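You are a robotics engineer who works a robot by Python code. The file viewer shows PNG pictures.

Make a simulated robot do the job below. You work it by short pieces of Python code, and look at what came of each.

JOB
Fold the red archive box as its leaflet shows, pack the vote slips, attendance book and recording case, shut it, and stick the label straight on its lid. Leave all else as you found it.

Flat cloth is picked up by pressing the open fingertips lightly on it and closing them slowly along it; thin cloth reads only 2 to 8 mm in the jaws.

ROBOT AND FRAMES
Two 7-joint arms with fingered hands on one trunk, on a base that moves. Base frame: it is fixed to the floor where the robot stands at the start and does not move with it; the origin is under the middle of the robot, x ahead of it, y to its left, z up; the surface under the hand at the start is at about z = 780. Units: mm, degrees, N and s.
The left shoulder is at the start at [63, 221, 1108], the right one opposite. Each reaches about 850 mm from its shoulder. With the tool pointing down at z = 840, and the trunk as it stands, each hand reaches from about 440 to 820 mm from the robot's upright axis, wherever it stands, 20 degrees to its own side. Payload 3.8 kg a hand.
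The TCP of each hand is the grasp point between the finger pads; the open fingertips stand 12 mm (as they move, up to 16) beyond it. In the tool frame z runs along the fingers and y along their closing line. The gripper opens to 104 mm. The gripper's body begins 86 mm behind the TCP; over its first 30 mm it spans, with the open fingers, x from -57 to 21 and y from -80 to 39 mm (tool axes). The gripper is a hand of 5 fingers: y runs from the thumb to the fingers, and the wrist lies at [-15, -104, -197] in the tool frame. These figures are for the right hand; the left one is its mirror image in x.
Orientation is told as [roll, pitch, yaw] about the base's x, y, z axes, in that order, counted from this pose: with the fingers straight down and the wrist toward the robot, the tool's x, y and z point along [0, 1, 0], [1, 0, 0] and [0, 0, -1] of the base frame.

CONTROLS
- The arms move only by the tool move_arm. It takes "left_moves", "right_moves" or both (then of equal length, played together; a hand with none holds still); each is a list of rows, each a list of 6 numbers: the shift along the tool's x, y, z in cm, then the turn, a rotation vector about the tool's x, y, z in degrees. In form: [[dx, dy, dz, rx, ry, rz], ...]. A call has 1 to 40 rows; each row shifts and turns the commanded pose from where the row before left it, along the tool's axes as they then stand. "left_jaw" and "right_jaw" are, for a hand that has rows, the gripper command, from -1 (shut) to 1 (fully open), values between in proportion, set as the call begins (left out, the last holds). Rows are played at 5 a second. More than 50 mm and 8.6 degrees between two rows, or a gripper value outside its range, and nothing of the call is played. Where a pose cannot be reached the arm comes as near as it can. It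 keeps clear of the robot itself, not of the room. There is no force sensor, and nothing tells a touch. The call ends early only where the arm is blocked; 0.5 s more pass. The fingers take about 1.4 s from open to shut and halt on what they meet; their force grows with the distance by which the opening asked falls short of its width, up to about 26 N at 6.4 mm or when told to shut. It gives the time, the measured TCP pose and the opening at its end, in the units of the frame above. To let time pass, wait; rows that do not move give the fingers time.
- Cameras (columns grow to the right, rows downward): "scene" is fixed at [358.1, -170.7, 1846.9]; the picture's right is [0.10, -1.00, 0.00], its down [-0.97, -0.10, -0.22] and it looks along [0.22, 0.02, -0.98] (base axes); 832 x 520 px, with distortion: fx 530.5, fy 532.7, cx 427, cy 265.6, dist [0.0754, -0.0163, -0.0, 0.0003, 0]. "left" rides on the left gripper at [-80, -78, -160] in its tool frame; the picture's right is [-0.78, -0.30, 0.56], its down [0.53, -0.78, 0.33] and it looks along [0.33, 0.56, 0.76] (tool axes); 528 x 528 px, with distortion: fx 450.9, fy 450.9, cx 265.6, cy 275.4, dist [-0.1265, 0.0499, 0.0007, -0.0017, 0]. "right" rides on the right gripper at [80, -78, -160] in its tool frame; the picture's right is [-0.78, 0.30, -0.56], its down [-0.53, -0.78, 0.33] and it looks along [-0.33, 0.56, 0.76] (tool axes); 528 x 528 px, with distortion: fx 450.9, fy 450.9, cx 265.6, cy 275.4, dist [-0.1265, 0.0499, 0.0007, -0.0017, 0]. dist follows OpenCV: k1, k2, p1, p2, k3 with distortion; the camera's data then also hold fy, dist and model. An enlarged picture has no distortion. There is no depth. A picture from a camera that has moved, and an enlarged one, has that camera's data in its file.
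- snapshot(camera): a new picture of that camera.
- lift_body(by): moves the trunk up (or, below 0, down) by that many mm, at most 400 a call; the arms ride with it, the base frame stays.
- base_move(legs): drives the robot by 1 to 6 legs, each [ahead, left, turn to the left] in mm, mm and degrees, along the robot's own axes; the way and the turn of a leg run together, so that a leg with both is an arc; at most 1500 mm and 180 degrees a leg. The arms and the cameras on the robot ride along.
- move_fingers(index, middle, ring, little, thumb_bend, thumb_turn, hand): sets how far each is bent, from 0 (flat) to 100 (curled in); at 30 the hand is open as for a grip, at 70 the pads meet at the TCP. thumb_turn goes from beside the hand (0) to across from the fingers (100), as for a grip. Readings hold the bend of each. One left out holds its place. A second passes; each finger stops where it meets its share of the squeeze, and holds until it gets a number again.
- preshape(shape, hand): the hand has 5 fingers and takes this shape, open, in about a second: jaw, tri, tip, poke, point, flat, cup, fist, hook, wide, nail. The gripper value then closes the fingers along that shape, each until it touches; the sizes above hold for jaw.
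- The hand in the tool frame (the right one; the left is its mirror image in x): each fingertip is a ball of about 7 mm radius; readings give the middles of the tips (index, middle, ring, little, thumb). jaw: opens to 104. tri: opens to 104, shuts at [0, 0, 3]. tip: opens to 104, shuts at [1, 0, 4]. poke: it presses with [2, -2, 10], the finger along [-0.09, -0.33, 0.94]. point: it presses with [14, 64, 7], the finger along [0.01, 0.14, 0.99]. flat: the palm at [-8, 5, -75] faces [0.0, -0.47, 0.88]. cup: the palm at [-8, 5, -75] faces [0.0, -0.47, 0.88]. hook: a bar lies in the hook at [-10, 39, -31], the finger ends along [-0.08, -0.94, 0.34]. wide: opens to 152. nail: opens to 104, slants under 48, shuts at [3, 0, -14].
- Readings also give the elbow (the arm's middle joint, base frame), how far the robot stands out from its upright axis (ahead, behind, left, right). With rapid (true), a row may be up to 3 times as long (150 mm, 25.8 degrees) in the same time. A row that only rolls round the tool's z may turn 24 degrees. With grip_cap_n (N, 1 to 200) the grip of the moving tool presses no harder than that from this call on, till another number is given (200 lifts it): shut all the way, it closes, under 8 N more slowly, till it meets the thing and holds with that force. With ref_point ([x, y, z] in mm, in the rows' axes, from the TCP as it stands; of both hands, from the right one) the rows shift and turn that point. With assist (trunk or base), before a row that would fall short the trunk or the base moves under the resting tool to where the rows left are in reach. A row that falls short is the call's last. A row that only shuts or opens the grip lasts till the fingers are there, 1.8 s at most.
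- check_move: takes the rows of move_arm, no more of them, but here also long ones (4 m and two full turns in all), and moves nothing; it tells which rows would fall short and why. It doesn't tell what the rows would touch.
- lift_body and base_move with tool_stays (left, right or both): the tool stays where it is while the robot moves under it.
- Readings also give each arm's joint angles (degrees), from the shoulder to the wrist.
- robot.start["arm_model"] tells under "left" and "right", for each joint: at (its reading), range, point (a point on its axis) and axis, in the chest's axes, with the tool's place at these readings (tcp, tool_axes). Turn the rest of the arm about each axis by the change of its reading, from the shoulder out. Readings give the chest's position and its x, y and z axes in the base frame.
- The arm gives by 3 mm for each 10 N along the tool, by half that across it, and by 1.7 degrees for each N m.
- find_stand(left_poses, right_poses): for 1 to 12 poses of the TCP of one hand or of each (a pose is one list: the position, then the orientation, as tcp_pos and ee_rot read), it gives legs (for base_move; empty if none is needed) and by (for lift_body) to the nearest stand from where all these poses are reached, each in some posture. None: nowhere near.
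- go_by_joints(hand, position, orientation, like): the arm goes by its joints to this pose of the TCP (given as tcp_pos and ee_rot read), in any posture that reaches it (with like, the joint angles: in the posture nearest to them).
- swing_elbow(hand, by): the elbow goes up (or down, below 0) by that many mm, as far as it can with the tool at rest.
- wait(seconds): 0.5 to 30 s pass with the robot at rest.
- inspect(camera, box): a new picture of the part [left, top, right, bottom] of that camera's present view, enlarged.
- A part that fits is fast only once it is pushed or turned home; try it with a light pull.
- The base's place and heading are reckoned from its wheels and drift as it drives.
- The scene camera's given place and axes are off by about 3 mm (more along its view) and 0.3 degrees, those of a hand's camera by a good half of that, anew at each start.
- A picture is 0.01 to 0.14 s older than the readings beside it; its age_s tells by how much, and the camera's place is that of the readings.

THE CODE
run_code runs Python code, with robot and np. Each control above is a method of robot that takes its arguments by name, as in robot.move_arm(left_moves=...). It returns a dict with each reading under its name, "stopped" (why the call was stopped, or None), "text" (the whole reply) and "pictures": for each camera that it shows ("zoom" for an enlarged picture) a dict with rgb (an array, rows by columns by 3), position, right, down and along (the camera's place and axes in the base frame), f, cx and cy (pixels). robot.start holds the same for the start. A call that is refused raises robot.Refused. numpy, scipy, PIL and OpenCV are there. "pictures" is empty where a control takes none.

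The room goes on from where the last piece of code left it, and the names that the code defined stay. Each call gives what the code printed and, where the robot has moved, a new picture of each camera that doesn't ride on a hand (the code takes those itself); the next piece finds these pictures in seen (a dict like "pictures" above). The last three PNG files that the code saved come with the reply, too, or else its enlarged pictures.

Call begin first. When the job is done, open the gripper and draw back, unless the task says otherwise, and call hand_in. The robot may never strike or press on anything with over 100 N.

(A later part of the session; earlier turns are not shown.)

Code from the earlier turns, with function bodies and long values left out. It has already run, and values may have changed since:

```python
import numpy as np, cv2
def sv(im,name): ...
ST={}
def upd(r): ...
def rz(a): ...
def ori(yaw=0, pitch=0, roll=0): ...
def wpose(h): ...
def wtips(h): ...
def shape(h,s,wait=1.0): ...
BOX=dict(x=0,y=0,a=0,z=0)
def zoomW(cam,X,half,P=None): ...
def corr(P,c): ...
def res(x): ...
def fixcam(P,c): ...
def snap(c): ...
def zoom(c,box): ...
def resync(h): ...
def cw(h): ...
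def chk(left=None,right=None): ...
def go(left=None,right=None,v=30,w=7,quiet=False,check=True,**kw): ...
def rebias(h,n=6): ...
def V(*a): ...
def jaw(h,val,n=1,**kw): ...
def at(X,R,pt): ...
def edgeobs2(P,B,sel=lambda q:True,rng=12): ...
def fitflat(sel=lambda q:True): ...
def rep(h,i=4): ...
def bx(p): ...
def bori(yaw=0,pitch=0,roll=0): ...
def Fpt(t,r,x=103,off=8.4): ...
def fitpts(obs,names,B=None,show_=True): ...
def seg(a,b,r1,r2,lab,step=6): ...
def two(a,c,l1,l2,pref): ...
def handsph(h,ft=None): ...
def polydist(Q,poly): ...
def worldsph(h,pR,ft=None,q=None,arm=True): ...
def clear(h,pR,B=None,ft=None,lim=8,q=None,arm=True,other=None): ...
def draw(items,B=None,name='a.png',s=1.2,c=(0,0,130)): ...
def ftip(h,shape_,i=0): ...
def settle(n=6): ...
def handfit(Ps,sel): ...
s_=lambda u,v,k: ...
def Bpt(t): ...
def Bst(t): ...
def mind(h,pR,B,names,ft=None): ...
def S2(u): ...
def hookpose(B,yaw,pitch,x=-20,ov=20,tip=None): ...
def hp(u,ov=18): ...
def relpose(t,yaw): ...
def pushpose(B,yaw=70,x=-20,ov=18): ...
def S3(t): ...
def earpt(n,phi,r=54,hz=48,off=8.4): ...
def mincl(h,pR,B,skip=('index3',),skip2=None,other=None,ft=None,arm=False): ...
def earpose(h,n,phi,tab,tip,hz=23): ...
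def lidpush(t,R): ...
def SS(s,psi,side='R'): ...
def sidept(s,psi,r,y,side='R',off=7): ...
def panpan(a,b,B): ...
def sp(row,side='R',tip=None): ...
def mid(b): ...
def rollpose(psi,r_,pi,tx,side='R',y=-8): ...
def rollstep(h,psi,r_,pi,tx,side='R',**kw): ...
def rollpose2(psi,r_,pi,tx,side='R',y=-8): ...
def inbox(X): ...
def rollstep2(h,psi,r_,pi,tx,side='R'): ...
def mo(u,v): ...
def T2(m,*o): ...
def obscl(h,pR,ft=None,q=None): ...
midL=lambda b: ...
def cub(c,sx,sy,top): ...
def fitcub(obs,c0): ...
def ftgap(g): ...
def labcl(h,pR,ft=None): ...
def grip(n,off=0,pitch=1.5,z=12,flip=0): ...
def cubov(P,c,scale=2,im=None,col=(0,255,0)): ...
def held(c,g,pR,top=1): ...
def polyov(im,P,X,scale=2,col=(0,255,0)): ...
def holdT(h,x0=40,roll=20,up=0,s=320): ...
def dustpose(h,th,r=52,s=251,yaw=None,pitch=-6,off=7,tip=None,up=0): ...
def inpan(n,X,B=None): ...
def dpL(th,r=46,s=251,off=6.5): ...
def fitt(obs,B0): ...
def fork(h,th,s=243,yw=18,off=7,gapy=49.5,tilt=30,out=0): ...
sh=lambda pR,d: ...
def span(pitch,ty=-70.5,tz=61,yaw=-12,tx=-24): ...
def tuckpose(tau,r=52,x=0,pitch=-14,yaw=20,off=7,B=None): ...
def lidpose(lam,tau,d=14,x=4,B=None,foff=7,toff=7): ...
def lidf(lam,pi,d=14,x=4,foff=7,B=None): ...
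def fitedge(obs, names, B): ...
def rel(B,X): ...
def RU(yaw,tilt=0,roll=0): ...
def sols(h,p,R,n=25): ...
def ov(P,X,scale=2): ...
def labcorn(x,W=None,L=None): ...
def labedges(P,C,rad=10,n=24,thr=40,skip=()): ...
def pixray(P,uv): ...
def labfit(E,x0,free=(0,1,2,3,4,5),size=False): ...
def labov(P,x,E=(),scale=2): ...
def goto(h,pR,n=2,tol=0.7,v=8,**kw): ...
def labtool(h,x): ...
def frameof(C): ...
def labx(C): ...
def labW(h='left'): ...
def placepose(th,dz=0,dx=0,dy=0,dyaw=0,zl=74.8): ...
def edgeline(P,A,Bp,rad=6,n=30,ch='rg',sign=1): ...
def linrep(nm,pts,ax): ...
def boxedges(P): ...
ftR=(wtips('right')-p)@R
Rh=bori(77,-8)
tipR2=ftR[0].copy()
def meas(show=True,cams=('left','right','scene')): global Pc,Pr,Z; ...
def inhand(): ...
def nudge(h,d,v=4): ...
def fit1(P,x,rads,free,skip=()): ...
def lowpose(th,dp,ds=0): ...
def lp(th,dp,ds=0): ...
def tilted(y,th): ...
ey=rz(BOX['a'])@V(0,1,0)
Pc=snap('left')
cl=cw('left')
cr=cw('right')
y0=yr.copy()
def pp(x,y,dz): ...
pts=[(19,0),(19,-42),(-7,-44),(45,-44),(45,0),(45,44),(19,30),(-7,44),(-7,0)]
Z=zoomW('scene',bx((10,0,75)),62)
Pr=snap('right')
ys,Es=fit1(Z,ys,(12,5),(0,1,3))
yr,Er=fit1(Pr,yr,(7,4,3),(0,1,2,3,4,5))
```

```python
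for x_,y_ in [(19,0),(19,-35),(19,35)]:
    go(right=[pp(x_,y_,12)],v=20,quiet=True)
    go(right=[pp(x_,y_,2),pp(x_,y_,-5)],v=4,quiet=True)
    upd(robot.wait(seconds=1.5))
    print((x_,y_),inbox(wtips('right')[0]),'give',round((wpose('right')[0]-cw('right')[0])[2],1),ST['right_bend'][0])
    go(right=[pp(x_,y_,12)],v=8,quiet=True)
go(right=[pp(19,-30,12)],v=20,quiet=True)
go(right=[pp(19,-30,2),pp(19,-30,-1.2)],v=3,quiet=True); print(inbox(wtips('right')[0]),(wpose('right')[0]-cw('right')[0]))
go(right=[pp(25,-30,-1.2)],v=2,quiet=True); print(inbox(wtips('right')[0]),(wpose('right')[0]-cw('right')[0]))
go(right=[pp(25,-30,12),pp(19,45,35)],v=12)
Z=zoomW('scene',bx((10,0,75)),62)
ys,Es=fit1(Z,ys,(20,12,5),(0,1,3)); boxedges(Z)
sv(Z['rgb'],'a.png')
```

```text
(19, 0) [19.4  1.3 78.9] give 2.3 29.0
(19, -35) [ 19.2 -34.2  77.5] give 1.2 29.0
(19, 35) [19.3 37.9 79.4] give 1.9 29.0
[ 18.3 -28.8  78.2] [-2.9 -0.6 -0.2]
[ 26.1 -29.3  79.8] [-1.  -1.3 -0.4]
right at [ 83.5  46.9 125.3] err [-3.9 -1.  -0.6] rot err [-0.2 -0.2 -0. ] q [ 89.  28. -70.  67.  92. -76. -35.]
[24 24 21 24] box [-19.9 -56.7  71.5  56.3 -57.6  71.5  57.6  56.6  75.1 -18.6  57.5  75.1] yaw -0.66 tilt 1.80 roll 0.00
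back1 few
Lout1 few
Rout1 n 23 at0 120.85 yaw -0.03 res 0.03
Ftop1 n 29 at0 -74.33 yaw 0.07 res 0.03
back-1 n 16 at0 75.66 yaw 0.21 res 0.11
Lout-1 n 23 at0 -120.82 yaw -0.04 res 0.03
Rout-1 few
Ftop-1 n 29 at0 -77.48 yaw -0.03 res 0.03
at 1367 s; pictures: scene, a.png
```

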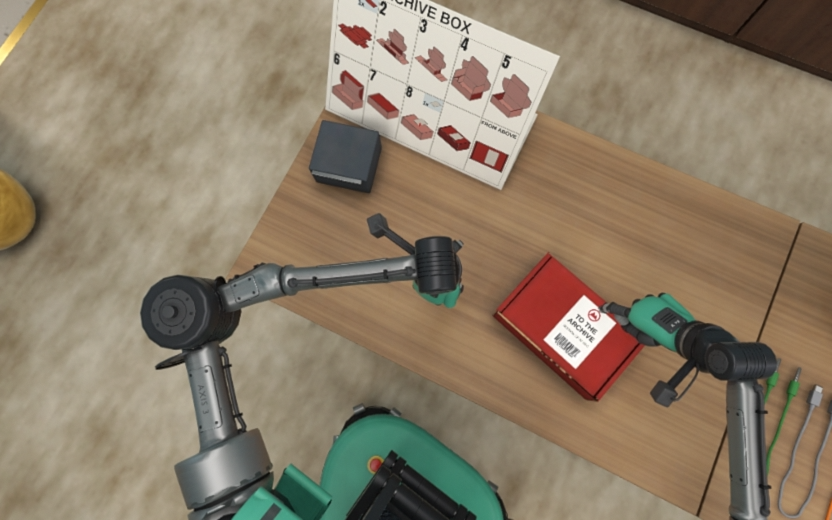

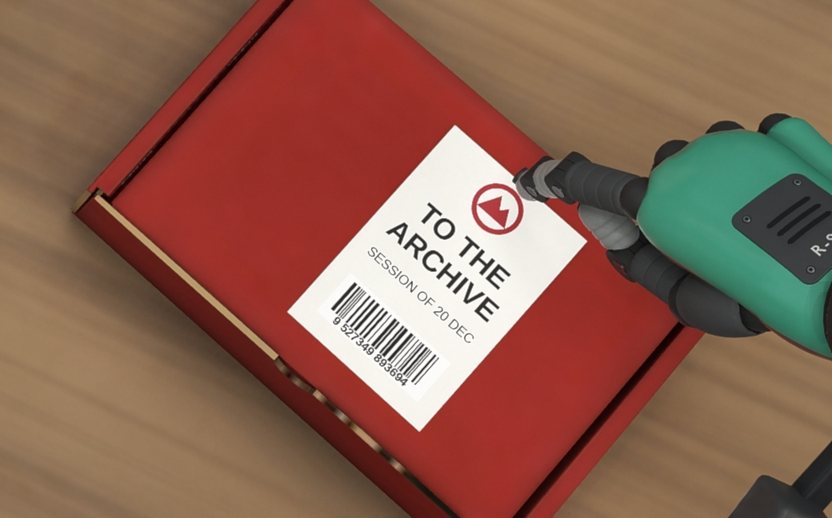

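```python
go(right=[pp(5,0,12)],v=20,quiet=True)
go(right=[pp(5,0,2),pp(5,0,-3.8)],v=3,quiet=True); print(inbox(wtips('right')[0]),(wpose('right')[0]-cw('right')[0]))
go(right=[pp(5,-5,-3.9)],v=2,quiet=True); print(inbox(wtips('right')[0]),(wpose('right')[0]-cw('right')[0]))
go(right=[pp(5,-5,3)],v=4,quiet=True)
go(right=[pp(5,-5,15),pp(40,30,50),at(bx((200,40,170)),Rh,tipR2)],v=20)
Z=zoomW('scene',bx((0,0,75)),72)
ys,Es=fit1(Z,ys,(20,12,5),(0,1,3))
for sg,nm,A,B_,ax in [(-1,'back',(-100,75.4,75),(100,75.4,75),0),(-1,'Lout',(-120.7,-65,75),(-120.7,65,75),1),(1,'Rout',(120.7,-65,75),(120.7,65,75),1)]:
    linrep(nm,edgeline(Z,bx(A),bx(B_),ch='g',sign=sg,rad=18),ax)
sv(Z['rgb'],'a.png')
```

```text
[ 6.7 -0.9 78.8] [-2.3 -1.9  1. ]
[ 5.3 -1.5 80.2] [-1.6  0.6  1.8]
right at [262.4  17.9 177.3] err [-1.4 -1.7 -1.6] rot err [-0.   0.   0.1] q [ 90.  49. -63.  72.  99. -87. -48.]
[24 24 24 24] box [-19.9 -56.7  71.5  56.3 -57.6  71.5  57.6  56.6  75.1 -18.6  57.5  75.1] yaw -0.65 tilt 1.80 roll 0.00
back n 30 at0 75.53 yaw 0.02 res 0.04
Lout n 25 at0 -120.91 yaw -0.05 res 0.04
Rout n 27 at0 120.79 yaw -0.05 res 0.03
at 1374 s; pictures: scene, a.png
```

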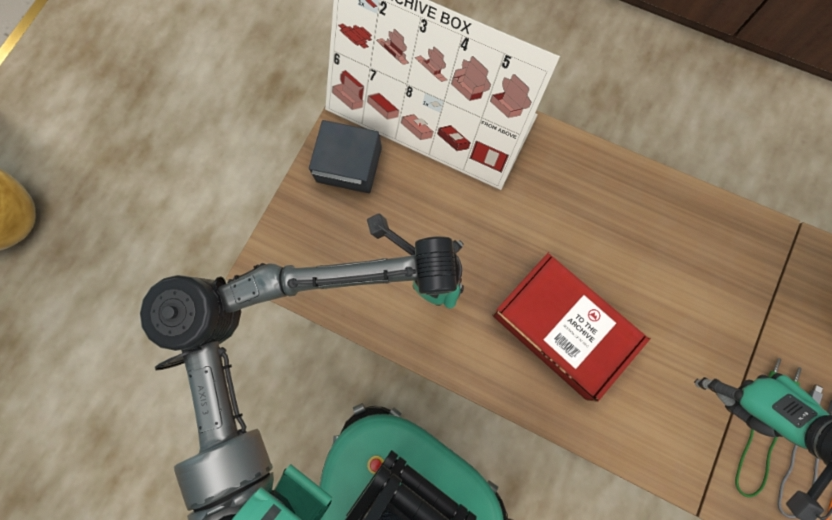

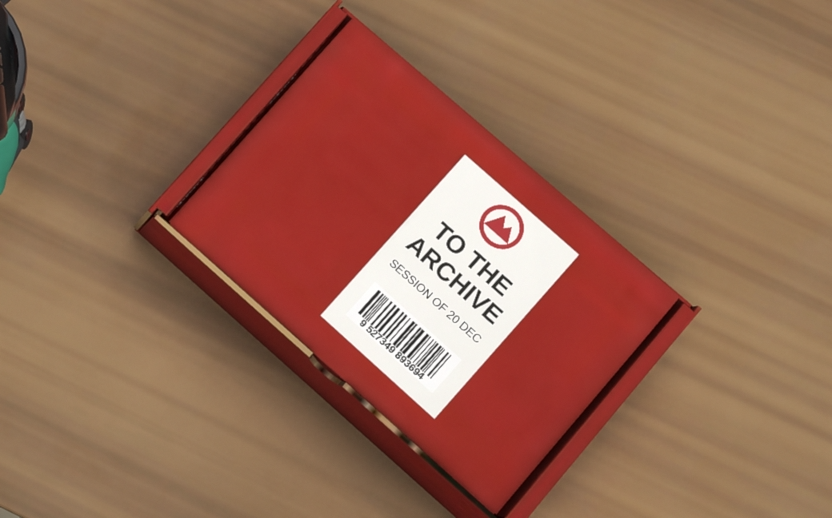

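```python
go(right=[pp(40,30,50),pp(3,5,12)],v=25,quiet=True)
go(right=[pp(3,5,2),pp(3,5,-3.6)],v=3,quiet=True); print(inbox(wtips('right')[0]),(wpose('right')[0]-cw('right')[0]))
go(right=[pp(3,-7,-3.6)],v=2,quiet=True); print(inbox(wtips('right')[0]),(wpose('right')[0]-cw('right')[0]))
go(right=[pp(3,-7,3)],v=4,quiet=True)
go(right=[pp(3,-7,15),pp(40,30,50),at(bx((200,40,170)),Rh,tipR2)],v=20)
Z=zoomW('scene',bx((0,0,75)),72)
ys,Es=fit1(Z,ys,(25,12,5),(0,1,3))
for sg,nm,A,B_,ax in [(-1,'back',(-100,75.4,75),(100,75.4,75),0),(-1,'Lout',(-120.7,-65,75),(-120.7,65,75),1),(1,'Rout',(120.7,-65,75),(120.7,65,75),1)]:
    linrep(nm,edgeline(Z,bx(A),bx(B_),ch='g',sign=sg,rad=25),ax)
sv(Z['rgb'],'a.png')
```

```text
[ 4.8  7.4 78.9] [-0.3 -0.3  1.4]
[ 1.8 -3.4 78.8] [-1.4 -0.   0.9]
right at [263.9  19.1 175.7] err [ 0.2 -0.4 -3.2] rot err [ 0.1 -0.1  0. ] q [ 90.  49. -63.  72.  99. -86. -49.]
[24 24 24 24] box [-19.9 -56.8  71.5  56.3 -57.6  71.5  57.6  56.6  75.1 -18.6  57.5  75.1] yaw -0.65 tilt 1.80 roll 0.00
back n 30 at0 75.52 yaw 0.04 res 0.04
Lout n 29 at0 -116.90 yaw 1.77 res 4.71
Rout n 27 at0 120.78 yaw -0.04 res 0.03
at 1384 s; pictures: scene, a.png
```

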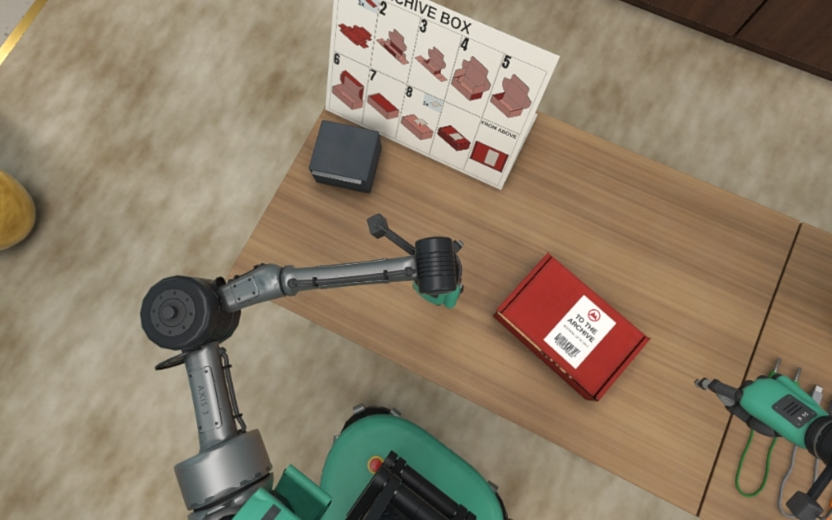

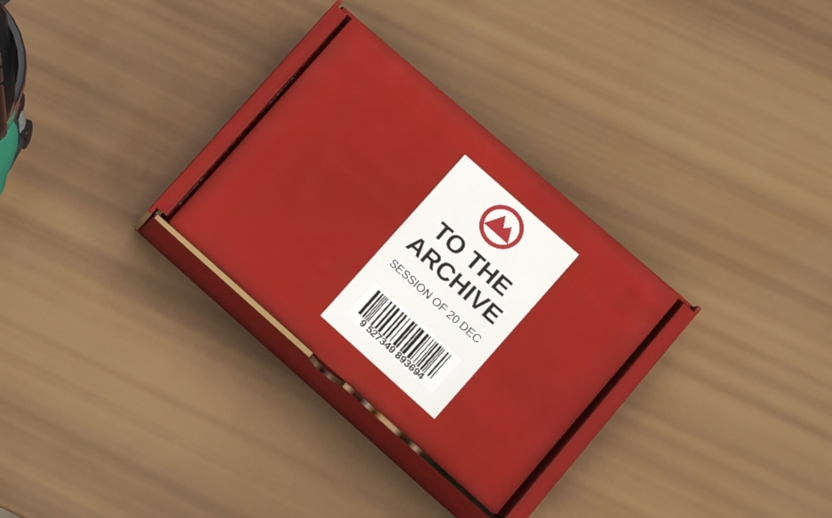

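```python
go(right=[pp(60,40,50)],v=25,quiet=True)
for x_ in (-10,9,28,47):
    go(right=[pp(x_,48,12)],v=25,quiet=True)
    go(right=[pp(x_,48,2),pp(x_,48,-3.8)],v=4,quiet=True)
    go(right=[pp(x_,-48,-3.8)],v=8,quiet=True); print(x_,inbox(wtips('right')[0]),(wpose('right')[0]-cw('right')[0]))
    go(right=[pp(x_,-48,12)],v=6,quiet=True)
go(right=[pp(60,0,50),at(bx((200,40,170)),Rh,tipR2)],v=20)
Z=zoomW('scene',bx((0,0,75)),75)
ys,Es=fit1(Z,ys,(25,12,5),(0,1,3))
for sg,nm,A,B_,ax in [(-1,'back',(-100,75.4,75),(100,75.4,75),0),(-1,'Lout',(-120.7,-65,75),(-120.7,65,75),1),(1,'Rout',(120.7,-65,75),(120.7,65,75),1)]:
    linrep(nm,edgeline(Z,bx(A),bx(B_),ch='g',sign=sg,rad=12),ax)
sv(Z['rgb'],'a.png')
```

```text
right at [123.7  35.5 138.6] err [-3.8 -2.4 -2.2] rot err [-0.1 -0.2 -0. ] q [ 90.  35. -69.  72.  94. -77. -36.]
-10 [-10.9 -44.4  77.3] [-0.9  0.3  0.5]
9 [  5.3 -42.6  78.2] [-2.   2.   0.3]
28 [ 25.3 -40.5  77.1] [-2.3  2.3 -1.1]
right at [ 83.2 -46.1  95.2] err [-1.7 -0.6 -4.8] rot err [ 0.1 -0.   0.1] q [ 83.  43. -72.  96.  88. -70. -21.]
right at [113.8  47.3  98.5] err [-1.8 -0.1 -4.5] rot err [-0.2 -0.  -0. ] q [ 86.  32. -70.  67.  92. -74. -39.]
47 [ 43.8 -41.6  77.5] [-1.9  2.4 -0.6]
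right at [101.1 -48.4  96.2] err [-2.7 -0.6 -3.8] rot err [ 0.1 -0.1  0.1] q [ 83.  46. -72.  97.  89. -70. -23.]
right at [260.2  20.3 175.2] err [-3.5  0.8 -3.7] rot err [-0.   0.   0.1] q [ 90.  49. -64.  71.  99. -86. -49.]
[24 24 24 24] box [-19.9 -56.8  71.5  56.3 -57.6  71.5  57.6  56.6  75.1 -18.6  57.5  75.1] yaw -0.65 tilt 1.80 roll 0.00
back n 30 at0 75.53 yaw 0.03 res 0.04
Lout n 29 at0 -120.91 yaw -0.07 res 0.04
Rout n 30 at0 120.79 yaw -0.04 res 0.04
at 1414 s; pictures: scene, a.png
```

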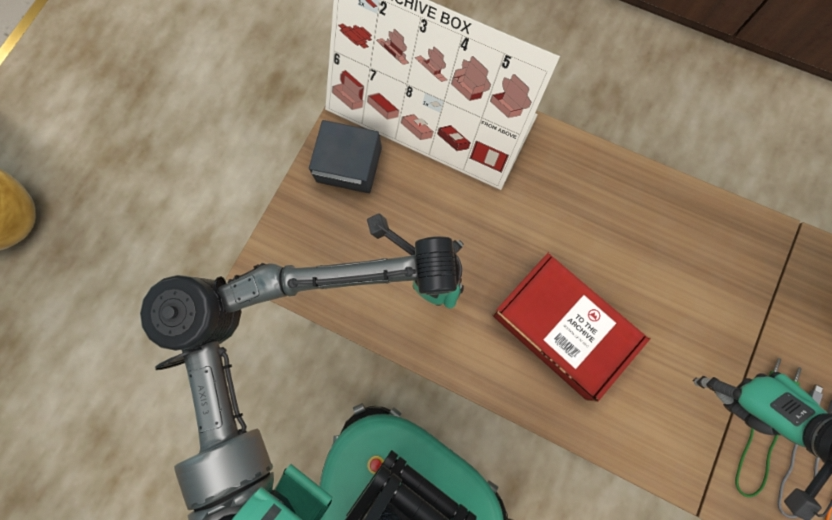

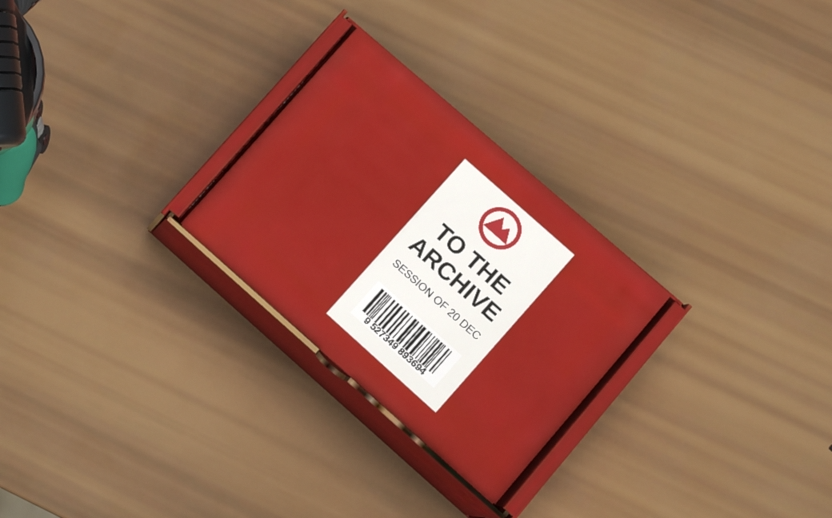

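```python
go(right=[(V(290,-60,260),ori(60,-5))],left=[(V(-300,-60,260),RU(0,45))],v=25,w=6)
shape('right','jaw'); shape('left','jaw')
upd(robot.move_arm(left_moves=[[0]*6]*3,right_moves=[[0]*6]*3,left_jaw=1,right_jaw=1,grip_cap_n=200))
upd(robot.wait(seconds=10))
print(ST['left_finger_gap'],ST['right_finger_gap'],wtips('left')[:,2].min(),wtips('right')[:,2].min())
Ps=snap('scene'); S0=robot.start['pictures']['scene']['rgb']
sv(np.vstack([S0,Ps['rgb']]),'a.png')
Z=zoomW('scene',bx((0,0,75)),75); ys,Es=fit1(Z,ys,(12,5),(0,1,3)); sv(Z['rgb'],'b.png')
Pl=snap('left'); Pr=snap('right'); sv(np.hstack([Pl['rgb'],Pr['rgb']]),'c.png')
```

```text
left at [-299.7  -59.9  257.4] err [ 0.3  0.1 -2.6] rot err [ 0.2 -0.2 -0.1] q [ 113.   65.  -82.  107.   96. -101. -138.]
right at [289.  -60.  255.1] err [-1.  -0.  -4.9] rot err [ 0.  -0.1  0.1] q [ 93.  67. -59.  93. 106. -87. -31.]
102.1 94.4 213.65770253990934 244.68097171534146
[24 24 24 24] box [-19.9 -56.8  71.5  56.3 -57.6  71.5  57.6  56.6  75.1 -18.6  57.5  75.1] yaw -0.65 tilt 1.80 roll 0.00
at 1436 s; pictures: scene, a.png, b.png, c.png
```

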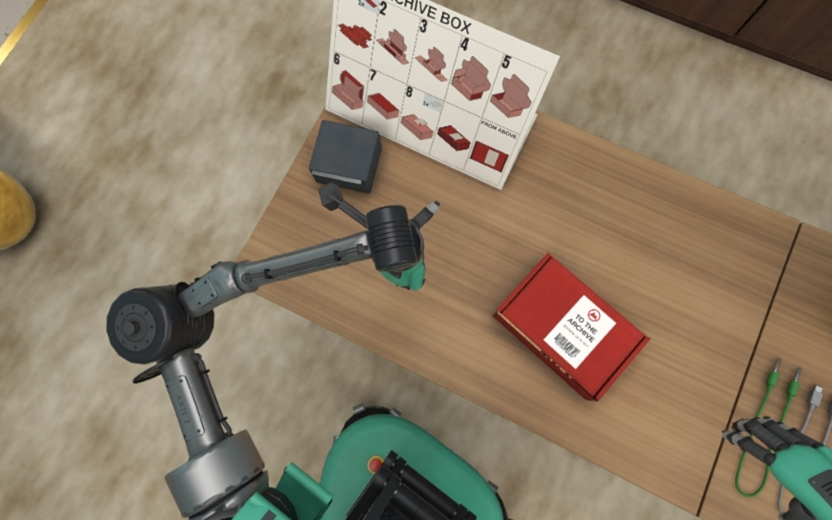

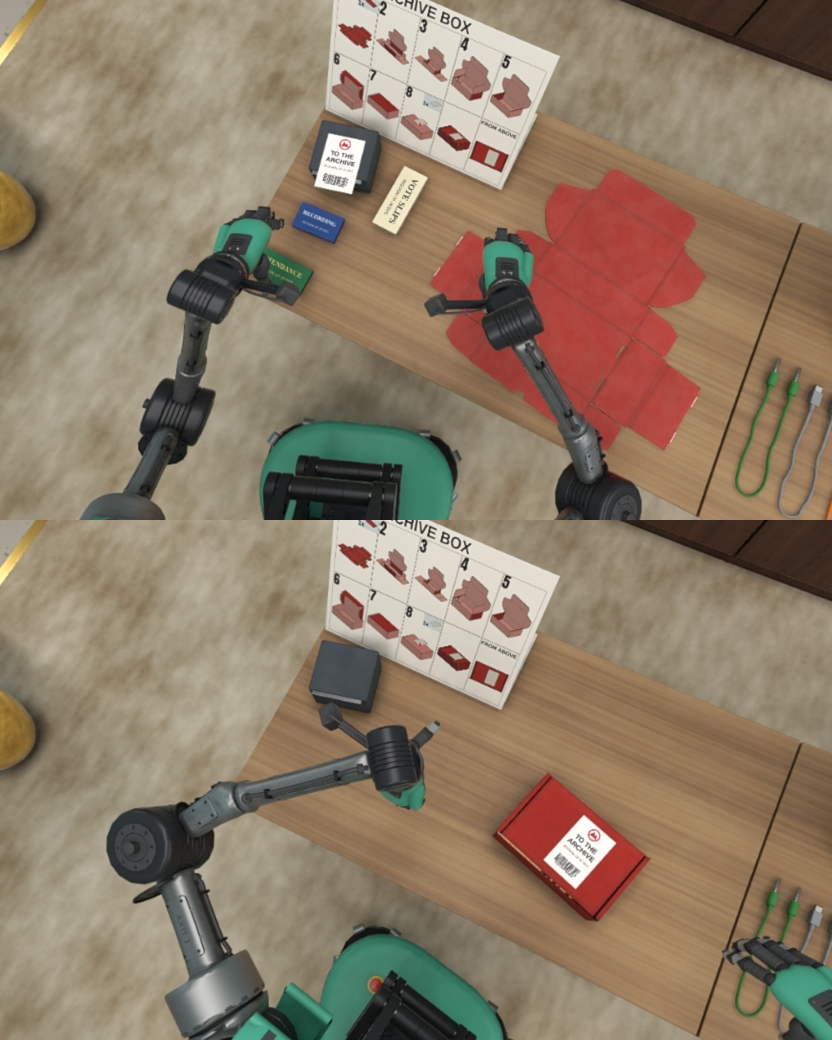

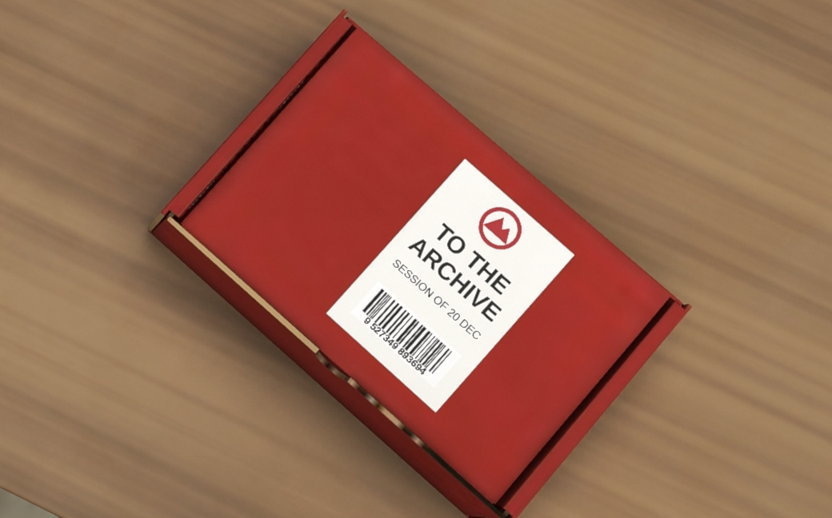

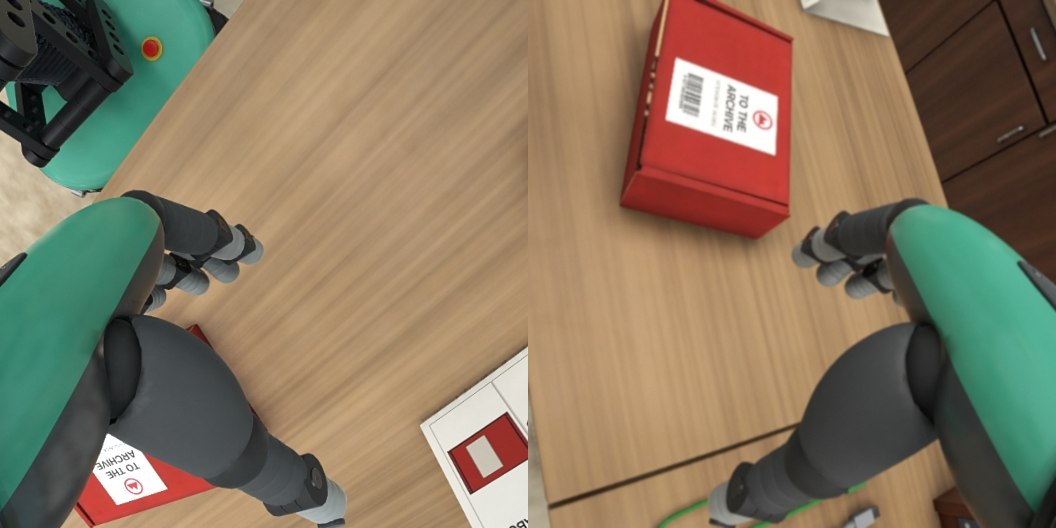

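Request:
hand_in()

```text
Handed in.
```

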